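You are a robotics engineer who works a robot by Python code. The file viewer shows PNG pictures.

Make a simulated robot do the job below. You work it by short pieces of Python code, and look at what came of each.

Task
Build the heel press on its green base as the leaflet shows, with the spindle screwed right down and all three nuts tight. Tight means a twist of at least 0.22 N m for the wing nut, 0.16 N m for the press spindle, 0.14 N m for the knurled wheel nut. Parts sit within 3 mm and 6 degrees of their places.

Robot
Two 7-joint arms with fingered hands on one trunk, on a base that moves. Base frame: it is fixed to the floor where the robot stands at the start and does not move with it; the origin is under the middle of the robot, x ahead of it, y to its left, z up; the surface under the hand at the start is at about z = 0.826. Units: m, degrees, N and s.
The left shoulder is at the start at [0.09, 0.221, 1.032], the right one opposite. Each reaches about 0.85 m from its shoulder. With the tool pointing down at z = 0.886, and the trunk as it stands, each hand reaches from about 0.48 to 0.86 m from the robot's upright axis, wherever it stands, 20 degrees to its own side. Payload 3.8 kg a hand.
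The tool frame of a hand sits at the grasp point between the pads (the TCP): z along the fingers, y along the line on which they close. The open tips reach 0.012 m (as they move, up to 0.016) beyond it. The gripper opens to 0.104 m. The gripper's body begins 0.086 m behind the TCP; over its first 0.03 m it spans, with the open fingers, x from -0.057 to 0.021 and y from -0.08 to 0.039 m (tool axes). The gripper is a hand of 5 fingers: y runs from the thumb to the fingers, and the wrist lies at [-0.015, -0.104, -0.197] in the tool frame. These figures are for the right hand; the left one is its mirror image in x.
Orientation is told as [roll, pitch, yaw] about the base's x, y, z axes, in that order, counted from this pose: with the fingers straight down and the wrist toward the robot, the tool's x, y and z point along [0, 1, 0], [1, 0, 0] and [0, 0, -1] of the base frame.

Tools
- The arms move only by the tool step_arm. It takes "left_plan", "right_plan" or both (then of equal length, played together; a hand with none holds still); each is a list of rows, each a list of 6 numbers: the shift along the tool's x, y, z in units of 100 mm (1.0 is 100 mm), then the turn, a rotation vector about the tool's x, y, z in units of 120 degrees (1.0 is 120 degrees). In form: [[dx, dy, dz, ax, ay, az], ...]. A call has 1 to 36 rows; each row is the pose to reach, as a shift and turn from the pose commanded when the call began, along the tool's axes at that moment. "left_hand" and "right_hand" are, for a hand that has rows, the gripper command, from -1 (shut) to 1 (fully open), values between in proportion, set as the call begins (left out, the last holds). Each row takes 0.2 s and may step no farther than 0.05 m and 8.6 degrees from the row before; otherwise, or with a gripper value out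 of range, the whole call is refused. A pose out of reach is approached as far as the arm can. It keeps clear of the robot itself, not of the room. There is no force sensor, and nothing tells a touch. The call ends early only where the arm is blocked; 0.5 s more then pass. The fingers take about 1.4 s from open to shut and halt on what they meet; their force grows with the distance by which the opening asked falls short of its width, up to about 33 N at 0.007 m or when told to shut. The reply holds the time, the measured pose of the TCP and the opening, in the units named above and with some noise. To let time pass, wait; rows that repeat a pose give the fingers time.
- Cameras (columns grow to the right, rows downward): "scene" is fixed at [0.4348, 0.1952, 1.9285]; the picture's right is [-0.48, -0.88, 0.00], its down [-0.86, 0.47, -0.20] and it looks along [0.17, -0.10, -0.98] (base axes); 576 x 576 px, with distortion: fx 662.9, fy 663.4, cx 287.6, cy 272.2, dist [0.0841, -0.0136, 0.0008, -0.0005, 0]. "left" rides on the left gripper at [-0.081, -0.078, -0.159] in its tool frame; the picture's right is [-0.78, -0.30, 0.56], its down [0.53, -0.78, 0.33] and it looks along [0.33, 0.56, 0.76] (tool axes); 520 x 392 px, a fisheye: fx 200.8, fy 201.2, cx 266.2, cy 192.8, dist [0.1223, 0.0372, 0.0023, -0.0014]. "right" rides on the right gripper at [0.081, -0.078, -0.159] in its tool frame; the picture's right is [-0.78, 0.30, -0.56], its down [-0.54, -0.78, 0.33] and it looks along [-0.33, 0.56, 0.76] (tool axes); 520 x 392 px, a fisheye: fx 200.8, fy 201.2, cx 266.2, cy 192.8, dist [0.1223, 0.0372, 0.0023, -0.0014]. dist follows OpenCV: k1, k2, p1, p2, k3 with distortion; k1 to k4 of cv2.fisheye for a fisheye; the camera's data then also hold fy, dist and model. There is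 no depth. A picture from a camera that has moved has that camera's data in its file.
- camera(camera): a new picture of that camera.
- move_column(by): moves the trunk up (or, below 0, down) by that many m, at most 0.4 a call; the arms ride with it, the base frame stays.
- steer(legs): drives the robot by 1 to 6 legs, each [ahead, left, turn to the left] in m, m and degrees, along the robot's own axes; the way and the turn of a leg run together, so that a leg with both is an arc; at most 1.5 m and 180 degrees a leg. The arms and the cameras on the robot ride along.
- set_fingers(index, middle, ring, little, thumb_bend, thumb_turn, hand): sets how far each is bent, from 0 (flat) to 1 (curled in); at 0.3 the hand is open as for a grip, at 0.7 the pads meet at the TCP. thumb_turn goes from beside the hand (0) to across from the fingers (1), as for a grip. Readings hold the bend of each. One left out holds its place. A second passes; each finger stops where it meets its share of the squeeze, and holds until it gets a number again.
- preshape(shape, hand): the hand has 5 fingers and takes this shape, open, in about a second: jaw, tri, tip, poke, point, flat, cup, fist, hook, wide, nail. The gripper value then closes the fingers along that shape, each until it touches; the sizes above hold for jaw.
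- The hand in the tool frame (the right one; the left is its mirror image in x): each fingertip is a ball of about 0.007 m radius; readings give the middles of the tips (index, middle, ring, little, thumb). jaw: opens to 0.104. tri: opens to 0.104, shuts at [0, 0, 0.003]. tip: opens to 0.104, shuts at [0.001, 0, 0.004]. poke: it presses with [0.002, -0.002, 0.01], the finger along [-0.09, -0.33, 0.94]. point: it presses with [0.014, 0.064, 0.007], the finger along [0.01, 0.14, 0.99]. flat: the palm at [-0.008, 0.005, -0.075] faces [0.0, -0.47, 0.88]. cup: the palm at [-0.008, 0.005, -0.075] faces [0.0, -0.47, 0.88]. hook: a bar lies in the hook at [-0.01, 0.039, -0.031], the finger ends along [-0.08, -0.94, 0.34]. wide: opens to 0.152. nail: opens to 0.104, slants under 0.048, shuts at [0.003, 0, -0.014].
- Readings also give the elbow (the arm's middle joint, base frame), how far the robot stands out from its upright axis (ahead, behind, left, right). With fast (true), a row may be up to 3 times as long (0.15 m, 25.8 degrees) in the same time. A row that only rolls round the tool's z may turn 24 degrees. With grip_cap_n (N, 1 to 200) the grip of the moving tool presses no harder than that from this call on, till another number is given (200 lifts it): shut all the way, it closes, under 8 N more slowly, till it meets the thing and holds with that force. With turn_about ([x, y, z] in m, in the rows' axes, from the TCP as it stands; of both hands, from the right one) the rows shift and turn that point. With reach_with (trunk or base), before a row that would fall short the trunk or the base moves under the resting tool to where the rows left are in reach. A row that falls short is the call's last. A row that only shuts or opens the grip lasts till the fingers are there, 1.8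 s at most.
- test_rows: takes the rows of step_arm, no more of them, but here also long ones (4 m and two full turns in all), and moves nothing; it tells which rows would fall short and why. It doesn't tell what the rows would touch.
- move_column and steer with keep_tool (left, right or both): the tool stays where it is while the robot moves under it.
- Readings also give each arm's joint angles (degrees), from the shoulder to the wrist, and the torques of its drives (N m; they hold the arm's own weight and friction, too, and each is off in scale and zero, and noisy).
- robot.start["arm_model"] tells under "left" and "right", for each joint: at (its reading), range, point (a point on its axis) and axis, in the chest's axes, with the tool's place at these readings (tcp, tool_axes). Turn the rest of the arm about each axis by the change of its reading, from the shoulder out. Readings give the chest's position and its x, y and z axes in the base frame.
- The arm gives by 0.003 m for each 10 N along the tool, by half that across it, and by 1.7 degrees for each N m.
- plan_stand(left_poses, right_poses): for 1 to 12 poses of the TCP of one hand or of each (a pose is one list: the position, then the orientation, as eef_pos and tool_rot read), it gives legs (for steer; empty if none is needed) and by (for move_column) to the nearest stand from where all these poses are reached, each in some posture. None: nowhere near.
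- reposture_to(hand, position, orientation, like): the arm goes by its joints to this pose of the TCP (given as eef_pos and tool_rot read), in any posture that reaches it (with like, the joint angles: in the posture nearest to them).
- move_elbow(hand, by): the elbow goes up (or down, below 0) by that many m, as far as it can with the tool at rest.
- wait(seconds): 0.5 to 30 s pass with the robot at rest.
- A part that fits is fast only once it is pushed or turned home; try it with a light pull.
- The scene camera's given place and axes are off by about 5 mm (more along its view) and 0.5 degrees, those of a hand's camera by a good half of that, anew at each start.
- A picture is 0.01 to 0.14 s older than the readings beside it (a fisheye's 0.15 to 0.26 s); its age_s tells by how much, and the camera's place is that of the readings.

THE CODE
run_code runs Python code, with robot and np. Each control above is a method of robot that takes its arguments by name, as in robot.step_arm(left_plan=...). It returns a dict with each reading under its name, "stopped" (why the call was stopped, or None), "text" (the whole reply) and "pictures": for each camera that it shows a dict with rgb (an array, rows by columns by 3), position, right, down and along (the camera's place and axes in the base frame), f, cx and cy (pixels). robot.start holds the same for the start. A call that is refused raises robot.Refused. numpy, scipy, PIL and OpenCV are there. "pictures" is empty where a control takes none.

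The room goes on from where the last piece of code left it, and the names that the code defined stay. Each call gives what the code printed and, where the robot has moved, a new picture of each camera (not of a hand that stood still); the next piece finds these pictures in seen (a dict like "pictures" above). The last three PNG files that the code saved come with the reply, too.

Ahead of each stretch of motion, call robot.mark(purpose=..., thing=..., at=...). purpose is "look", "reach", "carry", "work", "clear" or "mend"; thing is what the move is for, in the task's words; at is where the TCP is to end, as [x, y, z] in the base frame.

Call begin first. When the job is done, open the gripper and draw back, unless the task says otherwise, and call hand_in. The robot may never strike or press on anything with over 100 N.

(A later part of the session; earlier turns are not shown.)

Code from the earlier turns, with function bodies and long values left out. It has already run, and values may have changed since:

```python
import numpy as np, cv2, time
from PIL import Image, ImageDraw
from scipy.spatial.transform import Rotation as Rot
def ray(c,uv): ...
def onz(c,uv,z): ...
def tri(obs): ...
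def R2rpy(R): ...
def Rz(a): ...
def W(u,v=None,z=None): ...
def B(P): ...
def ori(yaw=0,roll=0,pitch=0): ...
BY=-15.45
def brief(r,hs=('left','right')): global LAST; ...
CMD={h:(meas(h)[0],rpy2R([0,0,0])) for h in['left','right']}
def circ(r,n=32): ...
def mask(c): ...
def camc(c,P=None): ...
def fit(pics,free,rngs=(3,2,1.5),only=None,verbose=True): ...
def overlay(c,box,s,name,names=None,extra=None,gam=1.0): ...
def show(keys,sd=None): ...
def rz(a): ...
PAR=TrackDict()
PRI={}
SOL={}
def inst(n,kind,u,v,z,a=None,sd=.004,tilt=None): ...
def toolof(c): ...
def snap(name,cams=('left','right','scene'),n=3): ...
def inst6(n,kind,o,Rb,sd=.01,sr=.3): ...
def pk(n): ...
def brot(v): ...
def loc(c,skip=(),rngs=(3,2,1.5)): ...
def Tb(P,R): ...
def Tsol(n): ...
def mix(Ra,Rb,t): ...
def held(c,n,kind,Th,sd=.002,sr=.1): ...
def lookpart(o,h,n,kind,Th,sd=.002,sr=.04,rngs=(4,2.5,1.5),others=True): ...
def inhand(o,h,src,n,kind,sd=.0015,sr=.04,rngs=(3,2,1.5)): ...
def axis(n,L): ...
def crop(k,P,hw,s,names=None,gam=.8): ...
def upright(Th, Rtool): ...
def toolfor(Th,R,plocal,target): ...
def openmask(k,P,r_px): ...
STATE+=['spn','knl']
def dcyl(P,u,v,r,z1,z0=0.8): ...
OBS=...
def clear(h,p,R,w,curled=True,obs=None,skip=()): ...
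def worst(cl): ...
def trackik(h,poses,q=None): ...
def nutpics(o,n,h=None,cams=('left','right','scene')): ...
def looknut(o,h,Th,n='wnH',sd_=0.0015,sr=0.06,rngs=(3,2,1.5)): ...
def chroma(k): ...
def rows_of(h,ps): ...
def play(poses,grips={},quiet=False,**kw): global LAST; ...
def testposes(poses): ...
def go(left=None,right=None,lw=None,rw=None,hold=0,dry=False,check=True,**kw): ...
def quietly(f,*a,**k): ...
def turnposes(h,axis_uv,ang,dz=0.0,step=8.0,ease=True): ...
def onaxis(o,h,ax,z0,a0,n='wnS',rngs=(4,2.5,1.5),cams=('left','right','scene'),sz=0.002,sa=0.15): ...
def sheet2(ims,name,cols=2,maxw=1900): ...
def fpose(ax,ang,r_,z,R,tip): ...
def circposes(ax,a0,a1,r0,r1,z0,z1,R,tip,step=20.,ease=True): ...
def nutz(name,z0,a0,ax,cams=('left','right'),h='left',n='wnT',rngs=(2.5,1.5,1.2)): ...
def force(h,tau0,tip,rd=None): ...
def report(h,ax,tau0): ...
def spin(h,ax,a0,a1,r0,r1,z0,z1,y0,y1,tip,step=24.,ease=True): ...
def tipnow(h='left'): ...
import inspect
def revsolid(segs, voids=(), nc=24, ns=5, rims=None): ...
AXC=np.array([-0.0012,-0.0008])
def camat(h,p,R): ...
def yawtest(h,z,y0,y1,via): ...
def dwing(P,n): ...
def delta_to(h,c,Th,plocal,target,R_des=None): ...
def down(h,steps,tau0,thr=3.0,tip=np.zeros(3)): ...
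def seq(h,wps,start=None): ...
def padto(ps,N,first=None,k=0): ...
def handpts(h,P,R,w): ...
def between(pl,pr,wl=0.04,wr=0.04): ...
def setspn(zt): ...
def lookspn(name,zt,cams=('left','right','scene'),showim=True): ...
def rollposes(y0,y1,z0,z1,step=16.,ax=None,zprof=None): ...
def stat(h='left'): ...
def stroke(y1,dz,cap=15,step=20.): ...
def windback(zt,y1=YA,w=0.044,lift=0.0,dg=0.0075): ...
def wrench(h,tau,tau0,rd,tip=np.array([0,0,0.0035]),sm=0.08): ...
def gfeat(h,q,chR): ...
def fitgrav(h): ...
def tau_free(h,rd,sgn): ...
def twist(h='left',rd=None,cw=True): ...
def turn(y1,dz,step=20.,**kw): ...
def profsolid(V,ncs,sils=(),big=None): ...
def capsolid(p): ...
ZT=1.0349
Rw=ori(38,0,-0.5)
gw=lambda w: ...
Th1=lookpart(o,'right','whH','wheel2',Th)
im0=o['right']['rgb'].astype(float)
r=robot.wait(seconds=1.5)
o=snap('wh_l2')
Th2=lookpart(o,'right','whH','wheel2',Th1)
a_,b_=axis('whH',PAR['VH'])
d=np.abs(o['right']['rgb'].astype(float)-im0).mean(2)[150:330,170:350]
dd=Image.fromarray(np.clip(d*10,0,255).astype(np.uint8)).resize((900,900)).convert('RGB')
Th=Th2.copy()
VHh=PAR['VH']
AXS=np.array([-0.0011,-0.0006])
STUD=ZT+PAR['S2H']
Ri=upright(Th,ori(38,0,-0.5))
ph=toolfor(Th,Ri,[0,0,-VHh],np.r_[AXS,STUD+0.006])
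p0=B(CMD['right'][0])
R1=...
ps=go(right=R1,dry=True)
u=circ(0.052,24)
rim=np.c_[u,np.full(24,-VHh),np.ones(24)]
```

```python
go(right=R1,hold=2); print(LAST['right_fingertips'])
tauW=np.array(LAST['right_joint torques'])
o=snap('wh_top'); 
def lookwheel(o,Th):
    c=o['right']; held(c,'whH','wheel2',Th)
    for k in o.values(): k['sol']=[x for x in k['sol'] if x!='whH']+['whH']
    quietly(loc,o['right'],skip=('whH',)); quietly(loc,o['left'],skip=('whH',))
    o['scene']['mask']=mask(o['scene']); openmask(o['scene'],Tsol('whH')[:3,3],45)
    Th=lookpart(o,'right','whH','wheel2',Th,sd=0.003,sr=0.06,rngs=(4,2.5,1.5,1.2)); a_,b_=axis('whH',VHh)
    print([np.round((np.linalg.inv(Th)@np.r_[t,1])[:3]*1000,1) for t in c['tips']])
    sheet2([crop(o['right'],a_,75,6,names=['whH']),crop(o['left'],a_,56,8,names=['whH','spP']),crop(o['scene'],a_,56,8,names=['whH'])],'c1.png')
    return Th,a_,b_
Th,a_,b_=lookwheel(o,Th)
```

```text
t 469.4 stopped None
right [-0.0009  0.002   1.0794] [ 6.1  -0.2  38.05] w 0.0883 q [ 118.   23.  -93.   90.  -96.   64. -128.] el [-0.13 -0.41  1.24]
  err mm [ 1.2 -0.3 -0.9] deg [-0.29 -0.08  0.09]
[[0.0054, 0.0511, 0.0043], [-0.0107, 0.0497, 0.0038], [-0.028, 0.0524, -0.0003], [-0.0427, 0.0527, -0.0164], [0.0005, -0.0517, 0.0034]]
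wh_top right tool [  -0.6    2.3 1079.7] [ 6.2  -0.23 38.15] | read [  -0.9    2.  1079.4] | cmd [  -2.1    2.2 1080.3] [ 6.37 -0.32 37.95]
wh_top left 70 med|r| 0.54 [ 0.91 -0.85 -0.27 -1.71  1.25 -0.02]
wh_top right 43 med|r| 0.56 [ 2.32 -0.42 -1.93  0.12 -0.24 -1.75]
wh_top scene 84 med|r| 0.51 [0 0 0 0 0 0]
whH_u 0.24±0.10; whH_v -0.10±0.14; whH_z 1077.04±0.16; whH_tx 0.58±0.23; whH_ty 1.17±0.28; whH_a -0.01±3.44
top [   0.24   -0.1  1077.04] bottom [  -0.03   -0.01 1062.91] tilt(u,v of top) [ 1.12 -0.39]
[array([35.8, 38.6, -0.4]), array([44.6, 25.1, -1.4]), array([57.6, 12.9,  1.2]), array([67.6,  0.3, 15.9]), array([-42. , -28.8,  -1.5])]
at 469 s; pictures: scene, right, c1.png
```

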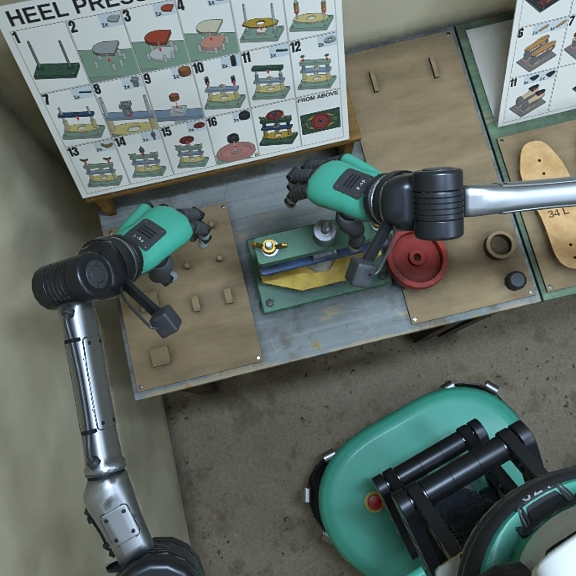

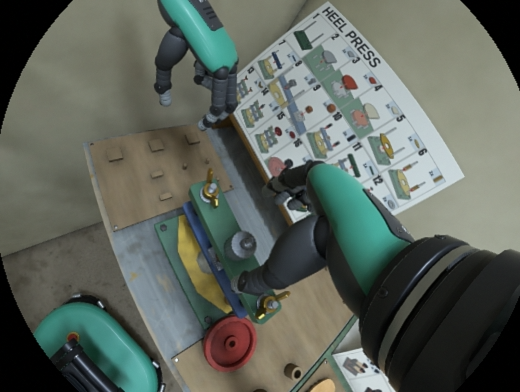

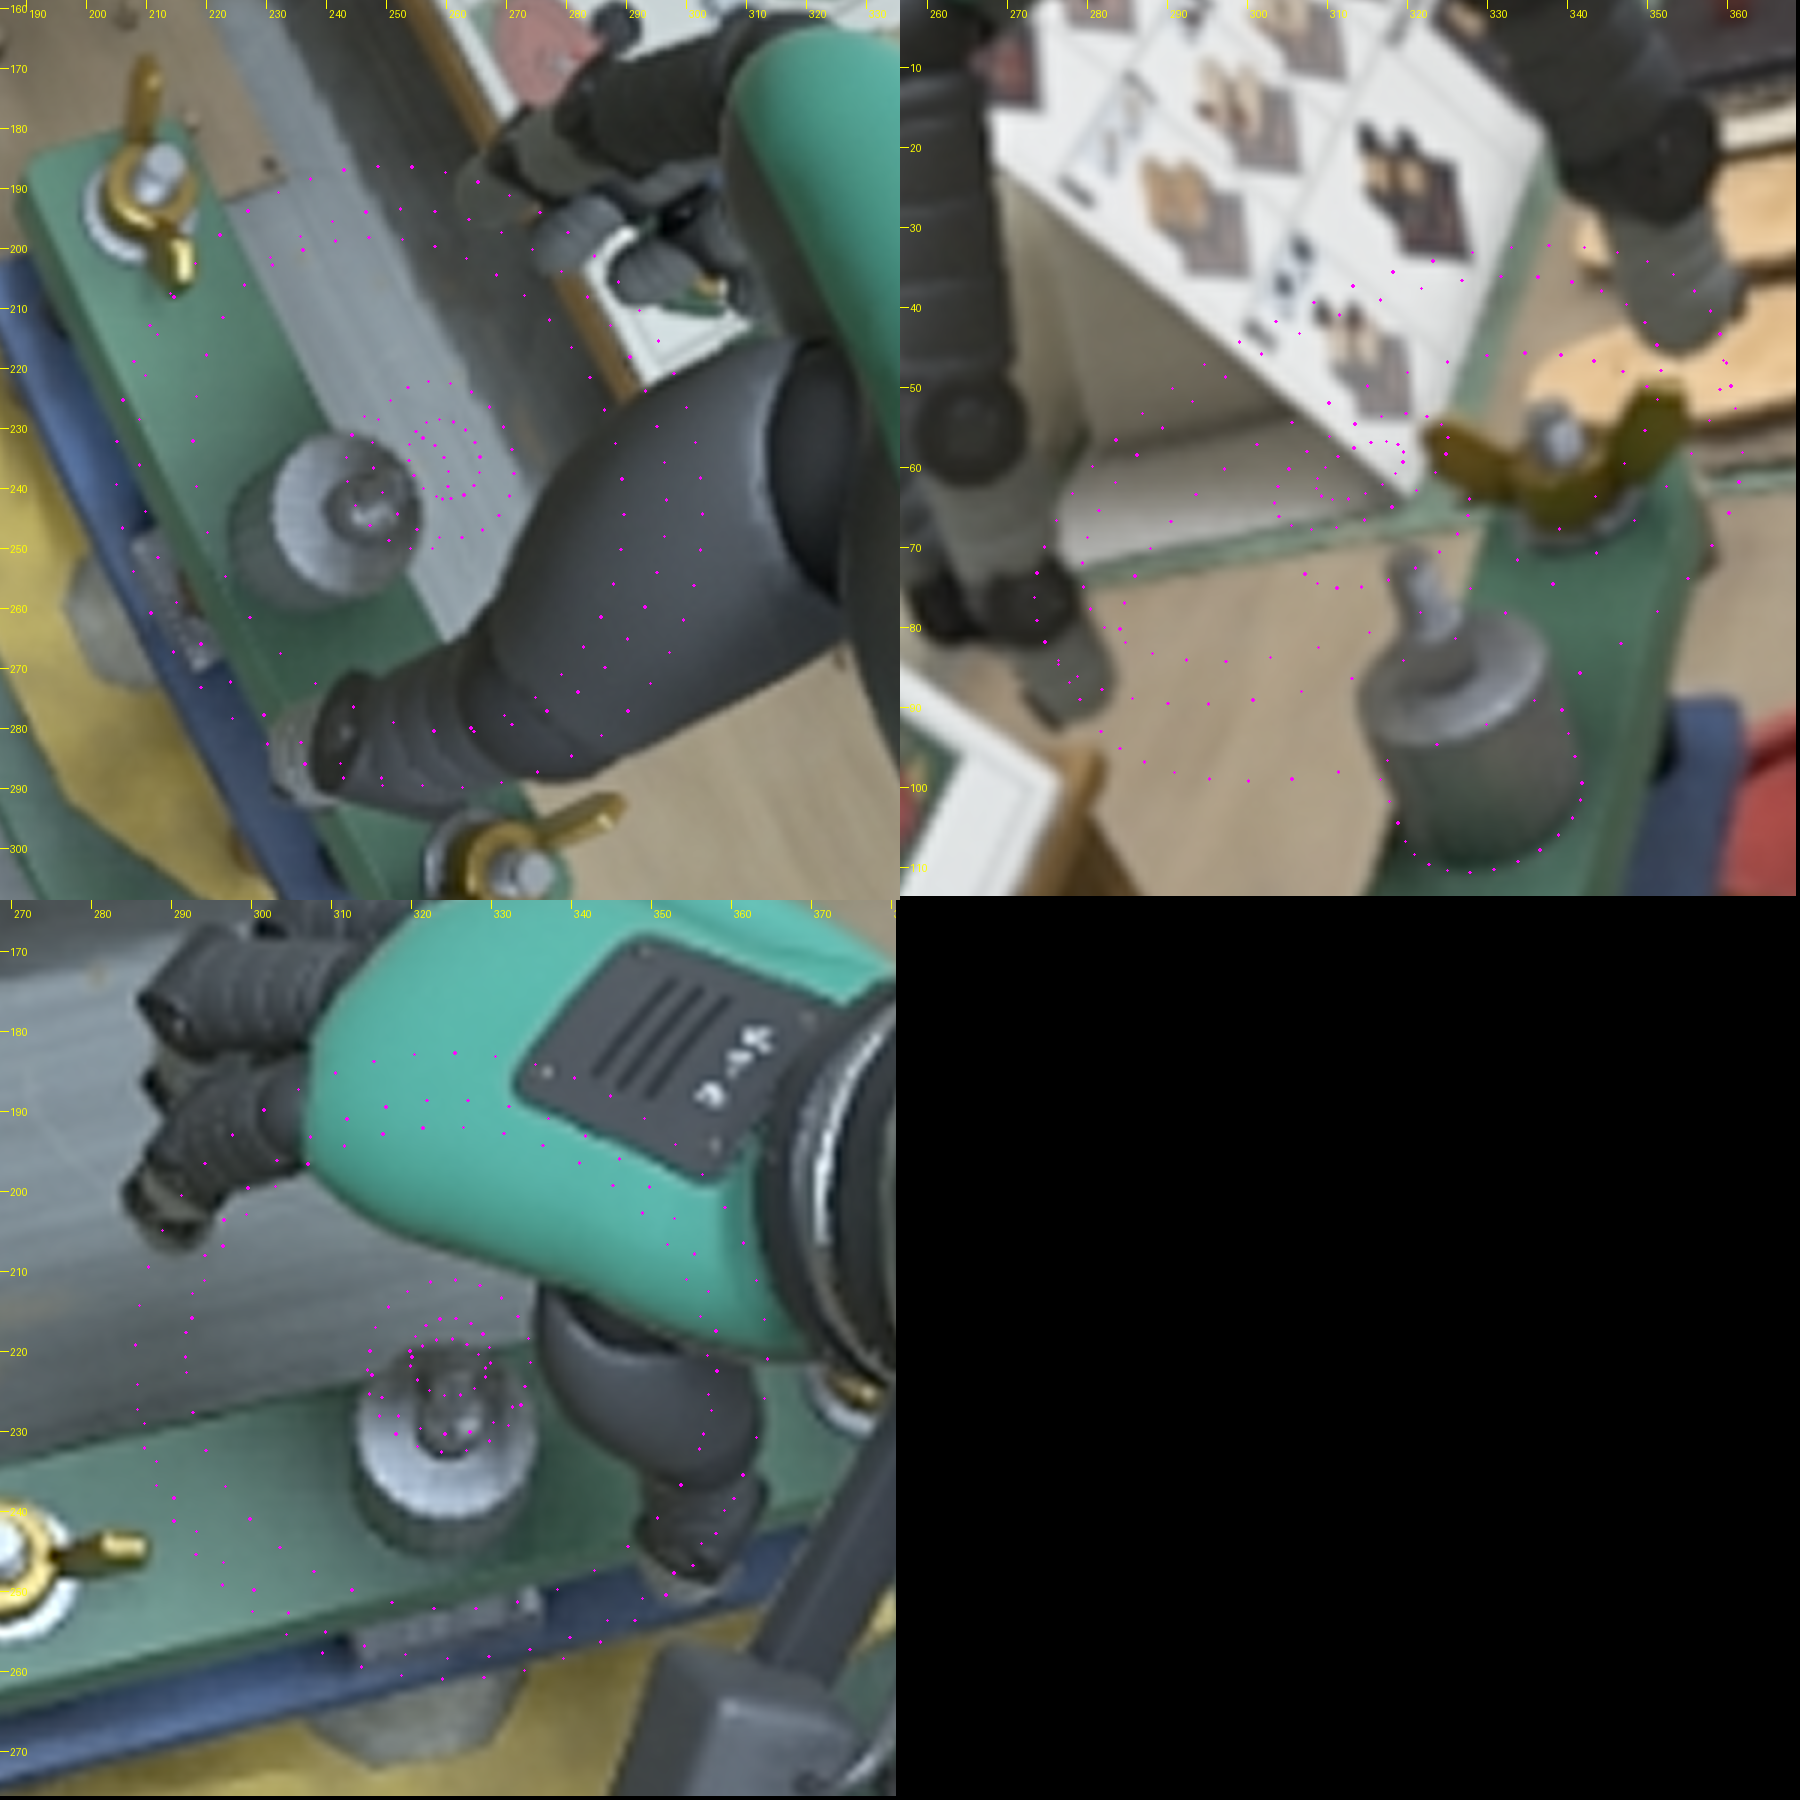

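```python
o=snap('drop',n=4); 
for k in o.values(): k['sol']=[x for x in k['sol'] if x not in('whH','kn2','wh2')]
loc(o['right']); loc(o['left'])
sc=camc(o['scene']); print(B(onz(sc,(416,258),0.836)),B(onz(sc,(516,280),0.843)))
sheet2([overlay(o['scene'],(370,190,560,330),5,None,[]),overlay(o['right'],(170,290,330,392),6,None,[]),overlay(o['left'],(340,40,460,140),8,None,[])],'c1.png')
```

```text
drop right 516 med|r| 0.26 [ 2.26 -0.7  -1.93 -0.4  -0.15 -1.84]
drop right tool [  -0.6    2.5 1079.8] [ 6.18 -0.21 38.14] | read [  -0.9    2.  1079.4] | cmd [  -2.1    2.2 1080.3] [ 6.37 -0.32 37.95]
drop left 564 med|r| 0.24 [ 0.87 -0.73 -0.91 -2.04  0.87 -1.74]
drop left tool [   4.3  194.8 1041. ] [ -5.05  -0.37 -46.7 ] | read [   4.   194.  1041.2] | cmd [   5.  195. 1040.] [ -5.   0. -47.]
[-0.0347 -0.1609  0.836 ] [-0.1099 -0.307   0.843 ]
at 469 s; pictures: c1.png
```

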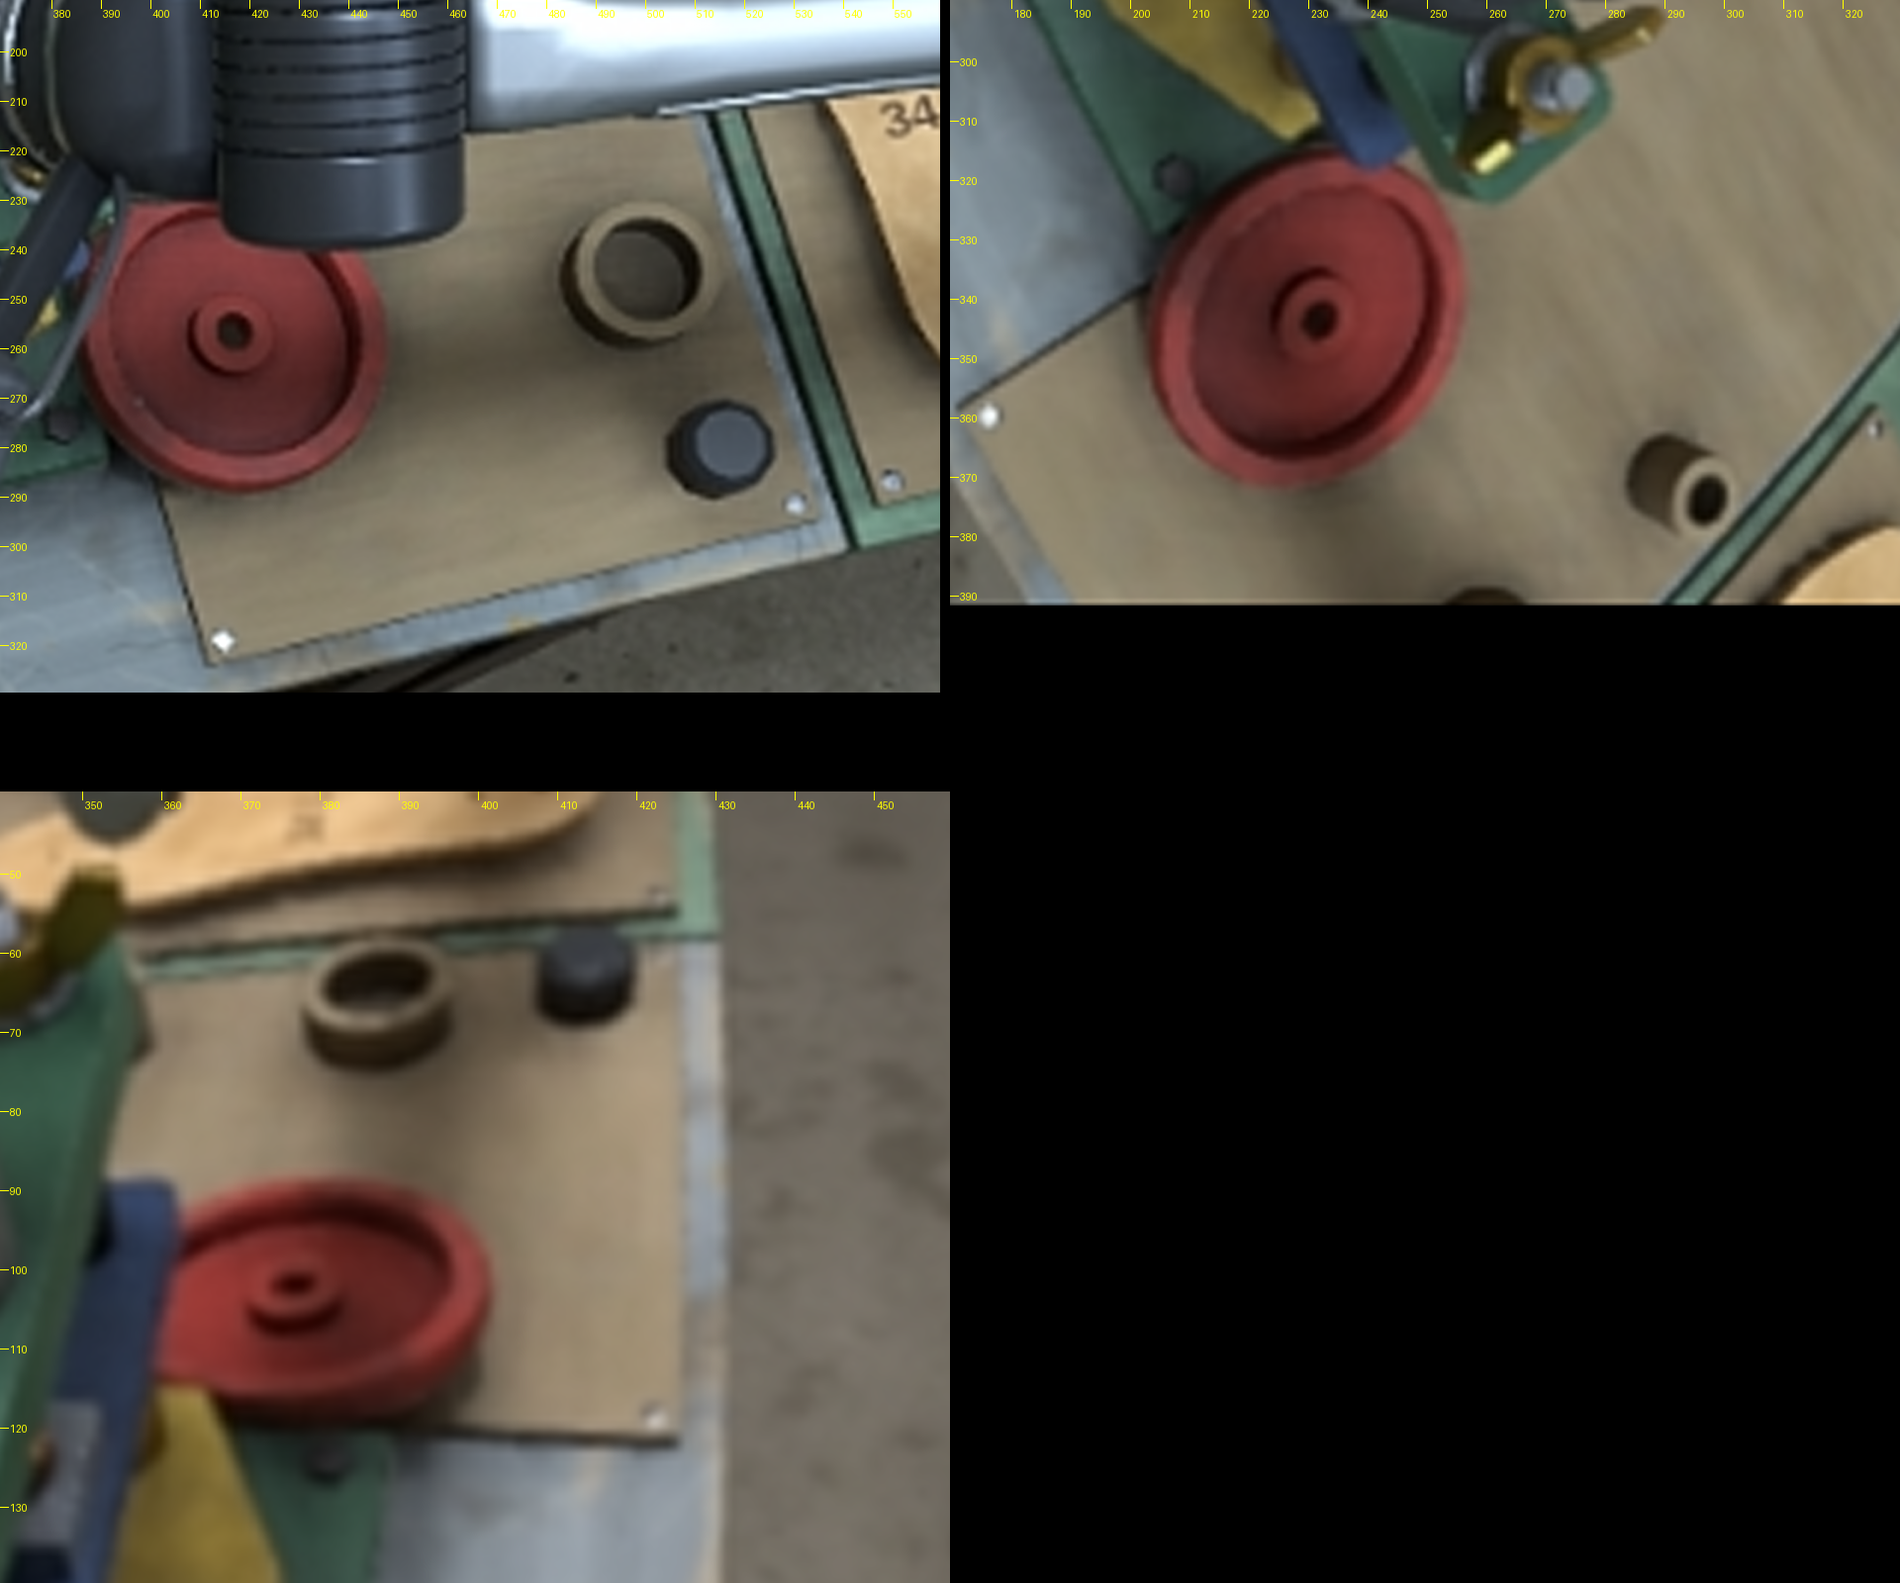

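```python
def mpics(o):
    o['scene']['mask']=mask(o['scene'])
    return list(o.values())
sc=camc(o['scene']); 
hub=tri([camc(o['scene']),camc(o['right']),camc(o['left'])],[(416.5,256.3),(232,343.3),(376.7,101.7)]) if False else None
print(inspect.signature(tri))
def tri3(pairs):
    A=np.zeros((3,3)); b=np.zeros(3)
    for k,uv in pairs:
        c=camc(k); d=np.asarray(ray(c,uv)).ravel(); d=d/np.linalg.norm(d); M=np.eye(3)-np.outer(d,d); A+=M; b+=M@c['position']
    return B(np.linalg.solve(A,b))
hub=tri3([(o['scene'],(416.5,256.3)),(o['right'],(232,343.3)),(o['left'],(376.7,101.7))]); print(hub)
inst6('wh3','wheel2',hub+[0,0,0.0027],brot(np.array([9.,0,0])) if False else Rot.from_rotvec([np.radians(9),0,0]).as_matrix(),sd=0.004,sr=0.15)
inst('kn3','cap2',-0.110,-0.307,0.8444,a=0.,sd=0.003); PRI['kn3_z']=(0.8444,0.0003); PRI['kn3_a']=(0,0.5)
for k in o.values(): k['sol']=[x for x in k['sol'] if x not in('wh3','kn3')]+['wh3','kn3']
pics=mpics(o)
sd,M=fit(pics,pk('wh3'),(4,3,2,1.5,1.2),only=['wh3']); show(pk('wh3'),sd); a_,b_=axis('wh3',VHh)
sd,M=fit([o['scene'],o['left']],pk('kn3'),(3,2,1.5),only=['kn3']); show(pk('kn3'),sd)
Tw=Tsol('wh3'); Q=(Tw@rim.T).T[:,:3]; print(np.round(Q*1000,1))
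sheet2([overlay(o['scene'],(370,190,560,330),5,None,['wh3','kn3']),overlay(o['right'],(170,290,330,392),6,None,['wh3','plate']),overlay(o['left'],(340,40,460,140),8,None,['wh3','kn3','plate'])],'c1.png')
S=SOL['plate'](PAR); print(S['o'],S['z0'],S['z1'],np.abs(S['out'][0]).max(0)); S=SOL['yelP'](PAR); print(S['o'],S['z0'],S['z1'],np.abs(S['out'][0]).max(0));S=SOL['bluP'](PAR); print(S['o'],S['z0'],S['z1'],np.abs(S['out'][0]).max(0));S=SOL['grnP'](PAR); print(S['o'],S['z0'],S['z1'],np.abs(S['out'][0]).max(0))
```

```text
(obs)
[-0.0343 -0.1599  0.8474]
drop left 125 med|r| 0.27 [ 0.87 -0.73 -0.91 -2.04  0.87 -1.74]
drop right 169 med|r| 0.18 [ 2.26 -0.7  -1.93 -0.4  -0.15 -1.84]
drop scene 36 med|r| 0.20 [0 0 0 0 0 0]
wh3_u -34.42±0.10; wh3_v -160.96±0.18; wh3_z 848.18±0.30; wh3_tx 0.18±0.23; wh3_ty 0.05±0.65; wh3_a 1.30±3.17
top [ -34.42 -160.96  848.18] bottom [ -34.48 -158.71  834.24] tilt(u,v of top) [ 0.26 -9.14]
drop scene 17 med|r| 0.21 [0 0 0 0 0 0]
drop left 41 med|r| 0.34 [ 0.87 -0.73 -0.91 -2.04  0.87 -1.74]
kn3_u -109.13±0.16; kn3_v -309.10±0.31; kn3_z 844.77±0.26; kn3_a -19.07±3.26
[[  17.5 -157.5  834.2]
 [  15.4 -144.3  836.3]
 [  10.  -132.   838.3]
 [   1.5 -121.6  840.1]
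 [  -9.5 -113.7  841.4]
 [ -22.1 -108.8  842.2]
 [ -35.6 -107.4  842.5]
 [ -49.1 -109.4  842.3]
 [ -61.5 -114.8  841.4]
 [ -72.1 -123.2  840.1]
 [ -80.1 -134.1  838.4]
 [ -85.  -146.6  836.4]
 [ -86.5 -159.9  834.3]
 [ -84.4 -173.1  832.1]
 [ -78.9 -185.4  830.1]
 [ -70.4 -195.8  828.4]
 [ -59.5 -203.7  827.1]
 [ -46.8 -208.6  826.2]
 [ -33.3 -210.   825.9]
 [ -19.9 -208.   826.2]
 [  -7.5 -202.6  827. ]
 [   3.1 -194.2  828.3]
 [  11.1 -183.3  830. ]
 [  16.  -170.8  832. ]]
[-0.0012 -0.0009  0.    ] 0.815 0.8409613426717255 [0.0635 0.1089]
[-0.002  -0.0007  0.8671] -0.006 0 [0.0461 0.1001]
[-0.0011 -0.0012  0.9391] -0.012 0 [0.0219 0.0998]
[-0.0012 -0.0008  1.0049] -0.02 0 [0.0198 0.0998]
at 469 s; pictures: c1.png
```

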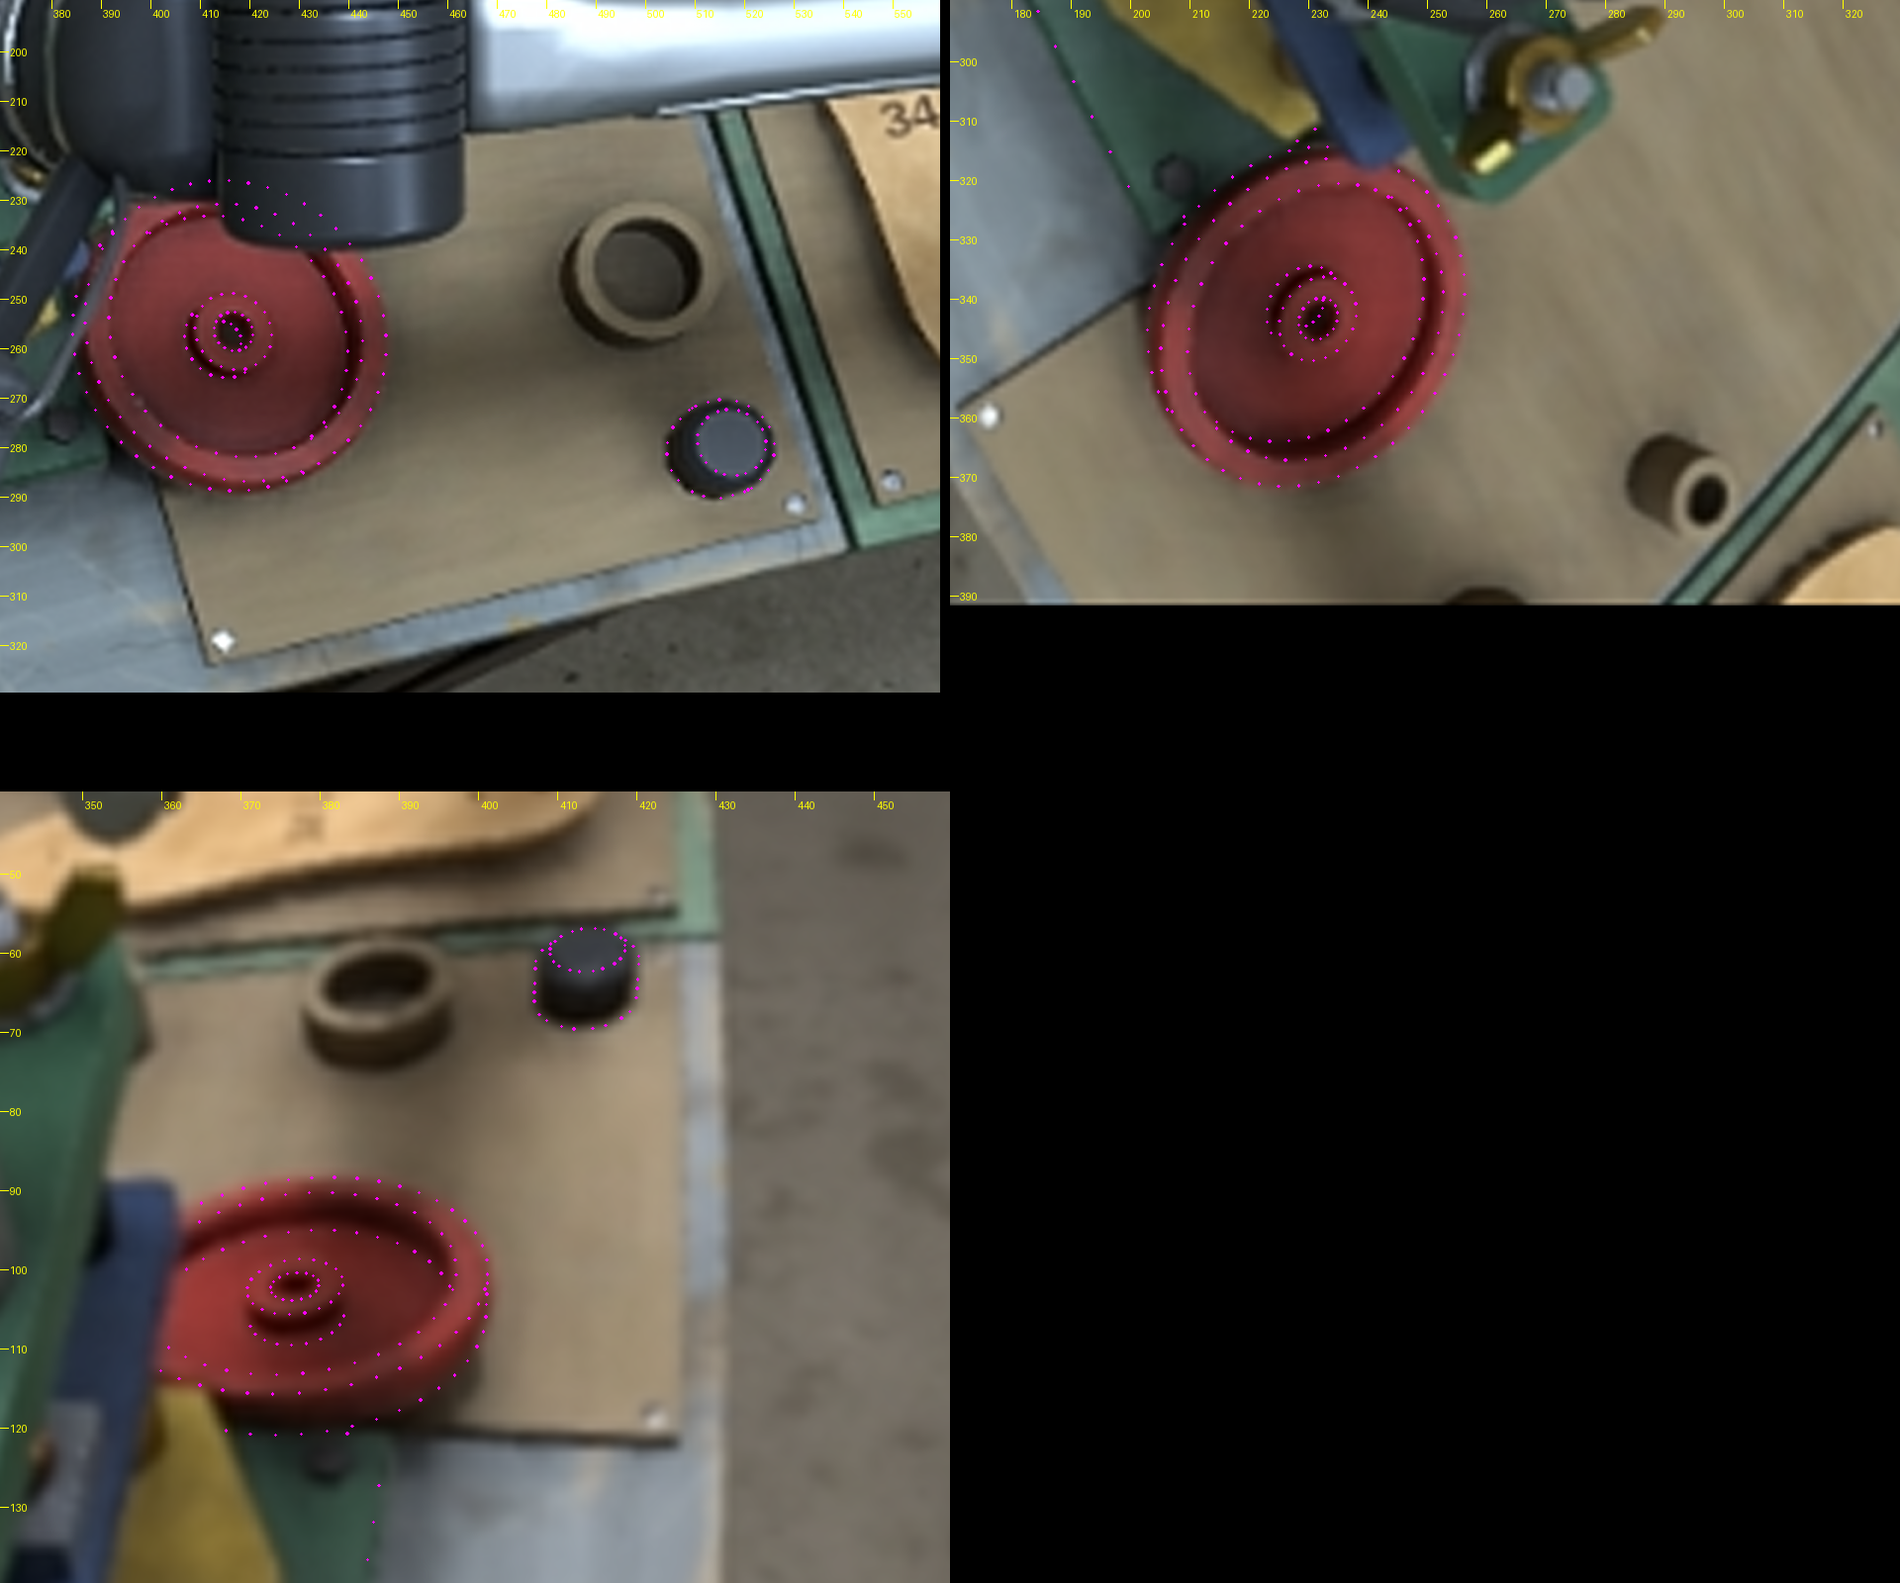

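```python
KN=np.array([PAR['kn3_u'],PAR['kn3_v'],0.8445]); 
STATE[:]=[x for x in STATE if x not in('kn2','wh2','kn3','wh3')]+['kn3','wh3']
Tw=Tsol('wh3').copy(); nW=Tw[:3,2]
def dwheel(P,T):
    Q=(P-T[:3,3])@T[:3,:3]; return dcyl(Q,0,0,0.052,0,-0.0141)
OBS['whl']=lambda P:dwheel(P,Tw)
OBS['board']=lambda P:P[:,2]-0.8244
axr=np.cross([0,0,1.],nW); Rg=brot(np.degrees(axr/np.linalg.norm(axr)*np.arcsin(np.linalg.norm(axr))))@ori(5,0,-0.7)
Rb=Rz(-BY)@Rg; print(np.round(Rb,3))
PG=Tw[:3,3]-nW*0.0060+Rb@np.array([0.004,0.001,0])
print(PG,sorted(clear('right',PG,Rg,0.122,curled=False).items(),key=lambda t:t[1][0])[:7])
for t in [[0.0057,0.0559,0.0035],[-0.0116,0.0569,0.0036],[-0.0267,0.0504,0.0005],[-0.0427,0.0503,-0.0161],[0,-0.0595,0.0015]]:
    q=PG+Rb@t; print(np.round((np.linalg.inv(Tw)@np.r_[q,1])[:3]*1000,1),'above board %.1f'%(q[2]*1000-824.4))
p0,R0=B(CMD['right'][0]),CMD['right'][1]
R1=[((-0.01,-0.06,1.09),mix(R0,Rg,0.3),0.035,0.02),((-0.03,-0.185,1.07),mix(R0,Rg,0.8),0.045,0.05),(PG+nW*0.05,Rg,0.04,0.02),(PG+nW*0.012,Rg,0.012)]
ps=go(right=R1,dry=True)
print([worst(clear('right',B(P),R,0.122,curled=False)) for P,R in ps['right']])
print([np.round(q) for q,e,a,el in trackik('right',ps['right'])][-1])
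```

```text
[[-0.087  0.996  0.008]
 [ 0.983  0.084  0.161]
 [ 0.159  0.021 -0.987]]
[-0.0338 -0.156   0.8429] [('board', (2.2, 'fing')), ('whl', (8.6, 'thumb')), ('base', (23.6, 'fing')), ('yel', (33.4, 'fing')), ('blue', (42.0, 'fing')), ('bkR', (50.4, 'fing')), ('postR', (55.1, 'fing'))]
[56.2 13.4 -8.8] above board 17.2
[58.3 -3.8 -8.9] above board 14.3
[ 52.8 -19.3  -5.9] above board 14.9
[ 53.5 -35.3  10.7] above board 28.7
[-58.6   0.2  -8.2] above board 15.8
13 rows; every row is in reach
[('spn', 48.4, 'fing'), ('spn', 45.2, 'fing'), ('wnR', 49.4, 'fing'), ('wnR', 47.5, 'fing'), ('green', 66.1, 'fing'), ('green', 54.1, 'fing'), ('green', 50.0, 'fing'), ('blue', 46.5, 'fing'), ('blue', 47.1, 'fing'), ('whl', 32.3, 'thumb'), ('whl', 22.0, 'thumb'), ('whl', 13.2, 'thumb'), ('whl', 8.7, 'thumb')]
[  92.   49. -102.  124. -143.   73.  -78.]
at 469 s; pictures: scene
```

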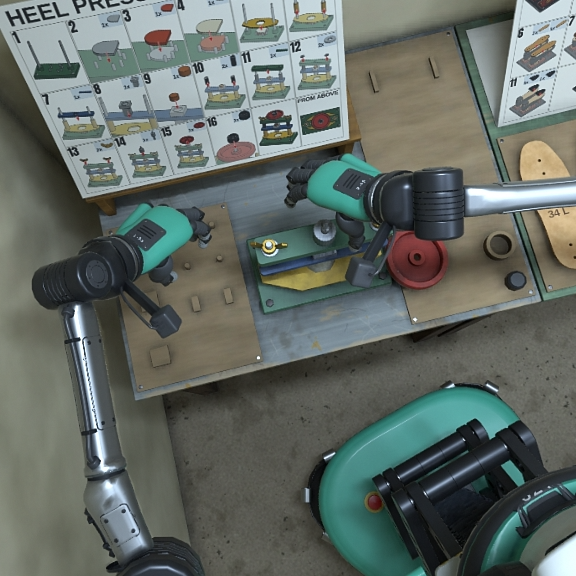

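```python
PG=Tw[:3,3]-nW*0.0072+Rb@np.array([0.004,0.001,0])
R1[-2]=(PG+nW*0.05,Rg,0.04,0.02); R1[-1]=(PG+nW*0.010,Rg,0.012)
robot.mark(purpose="mend", thing="red wheel", at=list(W(PG)))
ps=go(right=R1,dry=True)
play({'right':ps['right']+[ps['right'][-1]]*2},{'right':gw(0.122)})
o=snap('wh2_h'); loc(o['right'],skip=('wh3',)); quietly(loc,o['left'],skip=('wh3',))
o['scene']['mask']=mask(o['scene'])
for k in pk('wh3'): PRI[k]=(PAR[k],0.001 if k[-1] in'uvz' else 0.01)
sd,M=fit([o['right'],o['left']],pk('wh3'),(3,2,1.5),only=['wh3']); a_,b_=axis('wh3',VHh)
Tw=Tsol('wh3').copy(); Tt=np.linalg.inv(Tb(*toolof(o['right'])))@Tw; print(np.round(Tt[:3,3]*1000,1),np.round(np.degrees(Tt[:2,2]),1)); print([np.round((np.linalg.inv(Tt)@np.r_[t,1])[:3]*1000,1) for t in o['right']['tips']])
sheet2([crop(o['right'],a_,90,5,names=['wh3']),crop(o['left'],a_,45,10,names=['wh3'])],'c1.png')
```

```text
13 rows; every row is in reach
t 472.5 stopped None
right [-0.0328 -0.1588  0.8519] [ 8.9  -1.1   5.15] w 0.1236 q [ 104.   46. -115.  124. -141.   68.  -72.] el [-0.14 -0.52  1.15]
  err mm [ 0.9 -1.5  0.3] deg [-0.28  0.11  0.3 ]
wh2_h right 375 med|r| 0.23 [-1.05 -0.46 -0.82 -1.22  0.03 -2.67]
wh2_h right tool [ -32.7 -158.2  851.5] [ 8.82 -1.07  5.21] | read [ -32.8 -158.8  851.9] | cmd [ -33.8 -157.4  851.6] [ 9.17 -1.23  4.85]
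wh2_h right 121 med|r| 0.28 [-1.05 -0.46 -0.82 -1.22  0.03 -2.67]
wh2_h left 134 med|r| 0.30 [ 0.75 -0.74 -0.18 -2.37  1.39 -0.7 ]
top [ -34.18 -161.21  847.52] bottom [ -34.15 -158.99  833.56] tilt(u,v of top) [-0.12 -9.02]
[-3.4 -1.8  3.5] [-0.2  0.1]
[array([69.2, 13.9,  6.7]), array([69.8, -3.2,  5.2]), array([ 73.3, -19.9,   8.9]), array([ 70.4, -34. ,  28.4]), array([-67.7,  -1.3,   6.9])]
at 473 s; pictures: scene, right, c1.png
```

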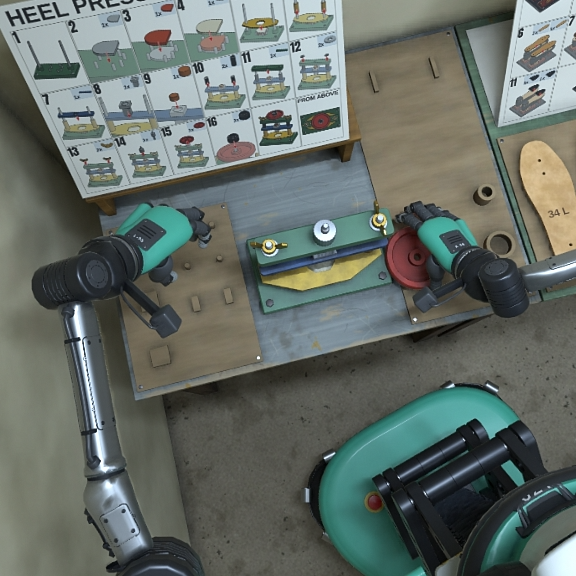

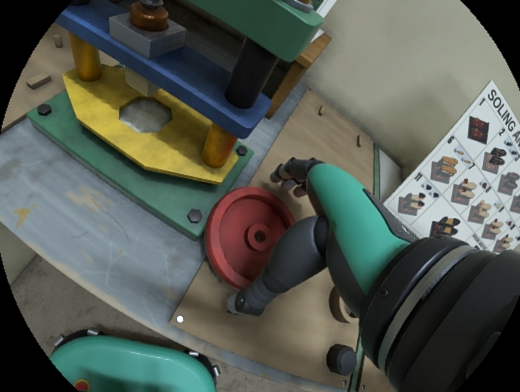

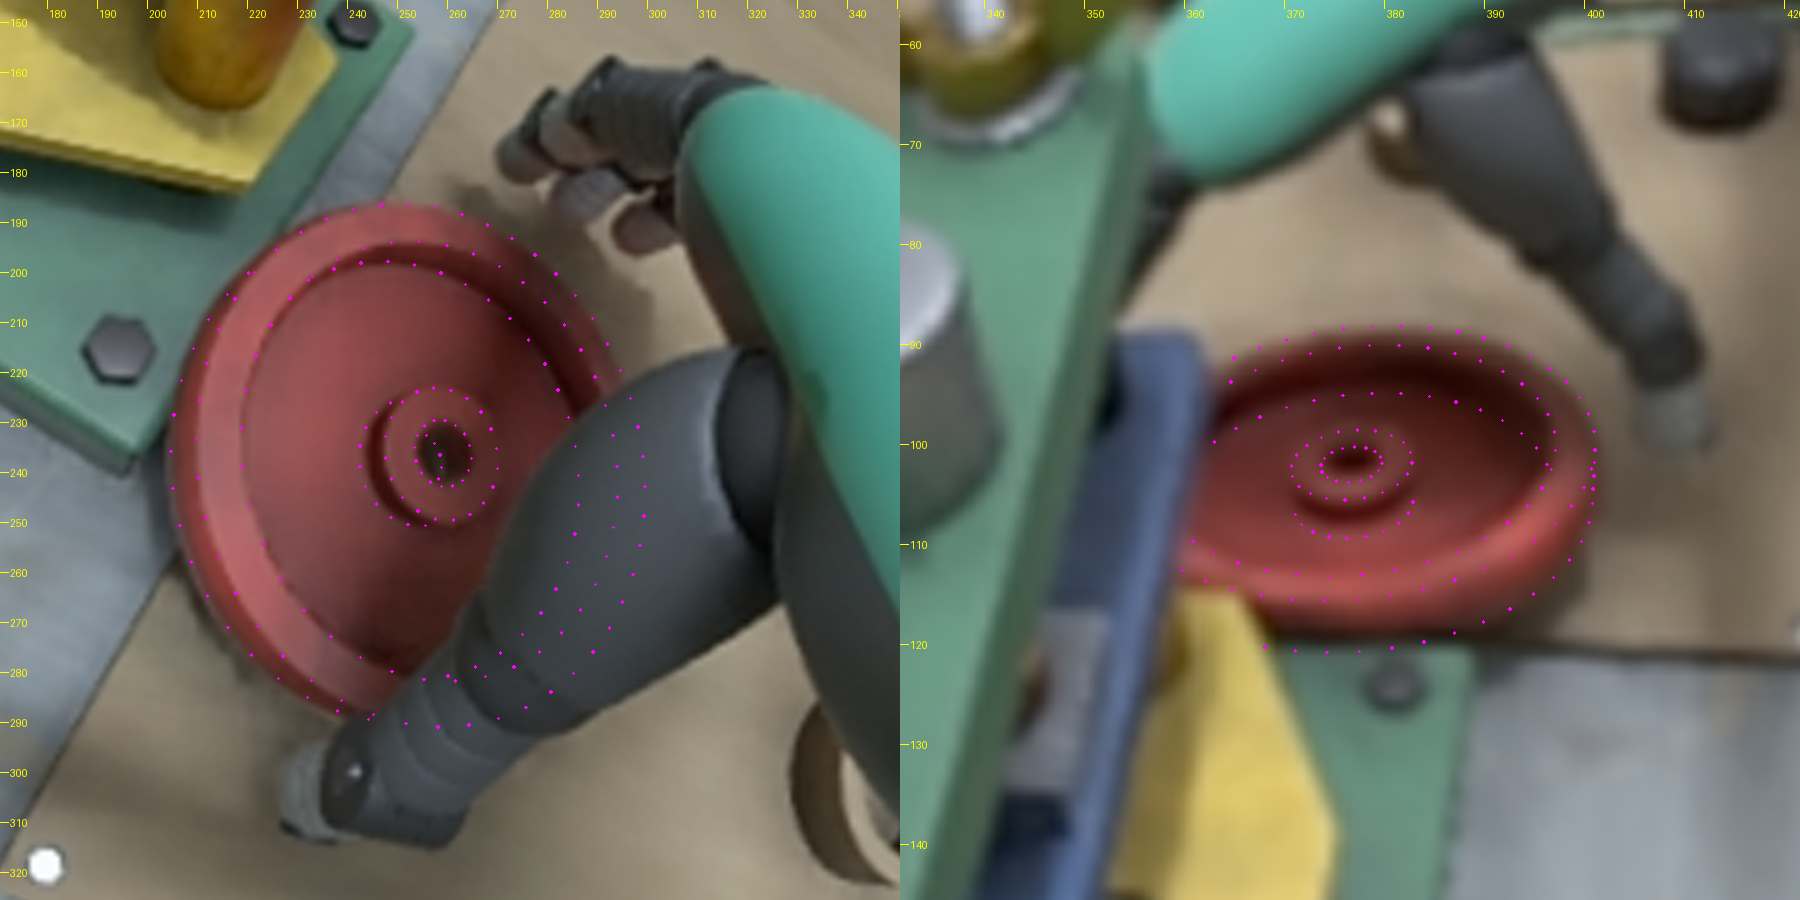

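```python
pg=B(CMD['right'][0])-nW*0.0115+Rb@np.array([0,-0.001,0])
go(right=[(pg,Rg,0.005)],quiet=True); stat('right')
play({'right':[CMD['right']]*6},{'right':gw(0.088)},grip_cap_n=12); stat('right')
def tipsw(Th,tips): return [np.round([np.hypot(*q[:2]),q[2]],1).tolist() for q in [(np.linalg.inv(Th)@np.r_[t,1])[:3]*1000 for t in tips]]
o=snap('wh2_g'); quietly(loc,o['left'],skip=('wh3',))
Th=inhand(o,'right','wh3','whH','wheel2'); a_,b_=axis('whH',VHh); print(tipsw(Th,o['right']['tips']))
sheet2([crop(o['right'],a_,90,5,names=['whH']),crop(o['left'],a_,45,10,names=[])],'c1.png')
```

```text
t 473.6 err [ 0.9 -0.2 -0.6] z 839.6 yaw 5.1 w 0.1236 tau [14.02, -0.01, 6.34, 0.09, -0.75, 0.01, -0.11] tips [[5.5, 68.2, -3.1], [-11.6, 67.6, -1.6], [0.0, -69.4, -3.6]]
t 475.5 stopped None
right [-0.0323 -0.1568  0.8415] [ 9.   -1.4   4.85] w 0.1026 q [ 102.   45. -115.  123. -143.   67.  -71.] el [-0.14 -0.52  1.15]
  err mm [ 2.5 -1.2  1.3] deg [-0.15 -0.18  0.  ]
t 475.5 err [ 2.5 -1.2  1.3] z 841.5 yaw 4.8 w 0.1026 tau [12.21, -0.19, 4.84, 1.14, -0.02, -0.13, -0.17] tips [[6.9, 60.3, 2.6], [-11.0, 56.7, 3.8], [0.0, -61.1, 0.8]]
wh2_g right tool [ -32.2 -156.8  842.3] [ 8.93 -1.45  5.03] | read [ -32.3 -156.8  841.5] | cmd [ -34.8 -155.6  840.2] [ 9.17 -1.23  4.85]
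wh2_g left 123 med|r| 0.44 [ 0.83 -1.03 -0.44 -2.84  1.24 -0.71]
wh2_g right 107 med|r| 0.30 [ 0.85 -0.26  0.83 -0.46  0.65 -0.87]
wh2_g scene 59 med|r| 0.24 [0 0 0 0 0 0]
whH_u -33.26±0.10; whH_v -161.56±0.07; whH_z 848.38±0.20; whH_tx -1.32±0.23; whH_ty 0.69±0.41; whH_a 0.11±2.27
top [ -33.26 -161.56  848.38] bottom [ -33.4  -159.66  834.38] tilt(u,v of top) [ 0.57 -7.71]
[[62.8, -7.7], [58.7, -9.4], [60.4, -5.7], [63.0, 8.2], [59.7, -8.9]]
at 476 s; pictures: scene, right, c1.png
```

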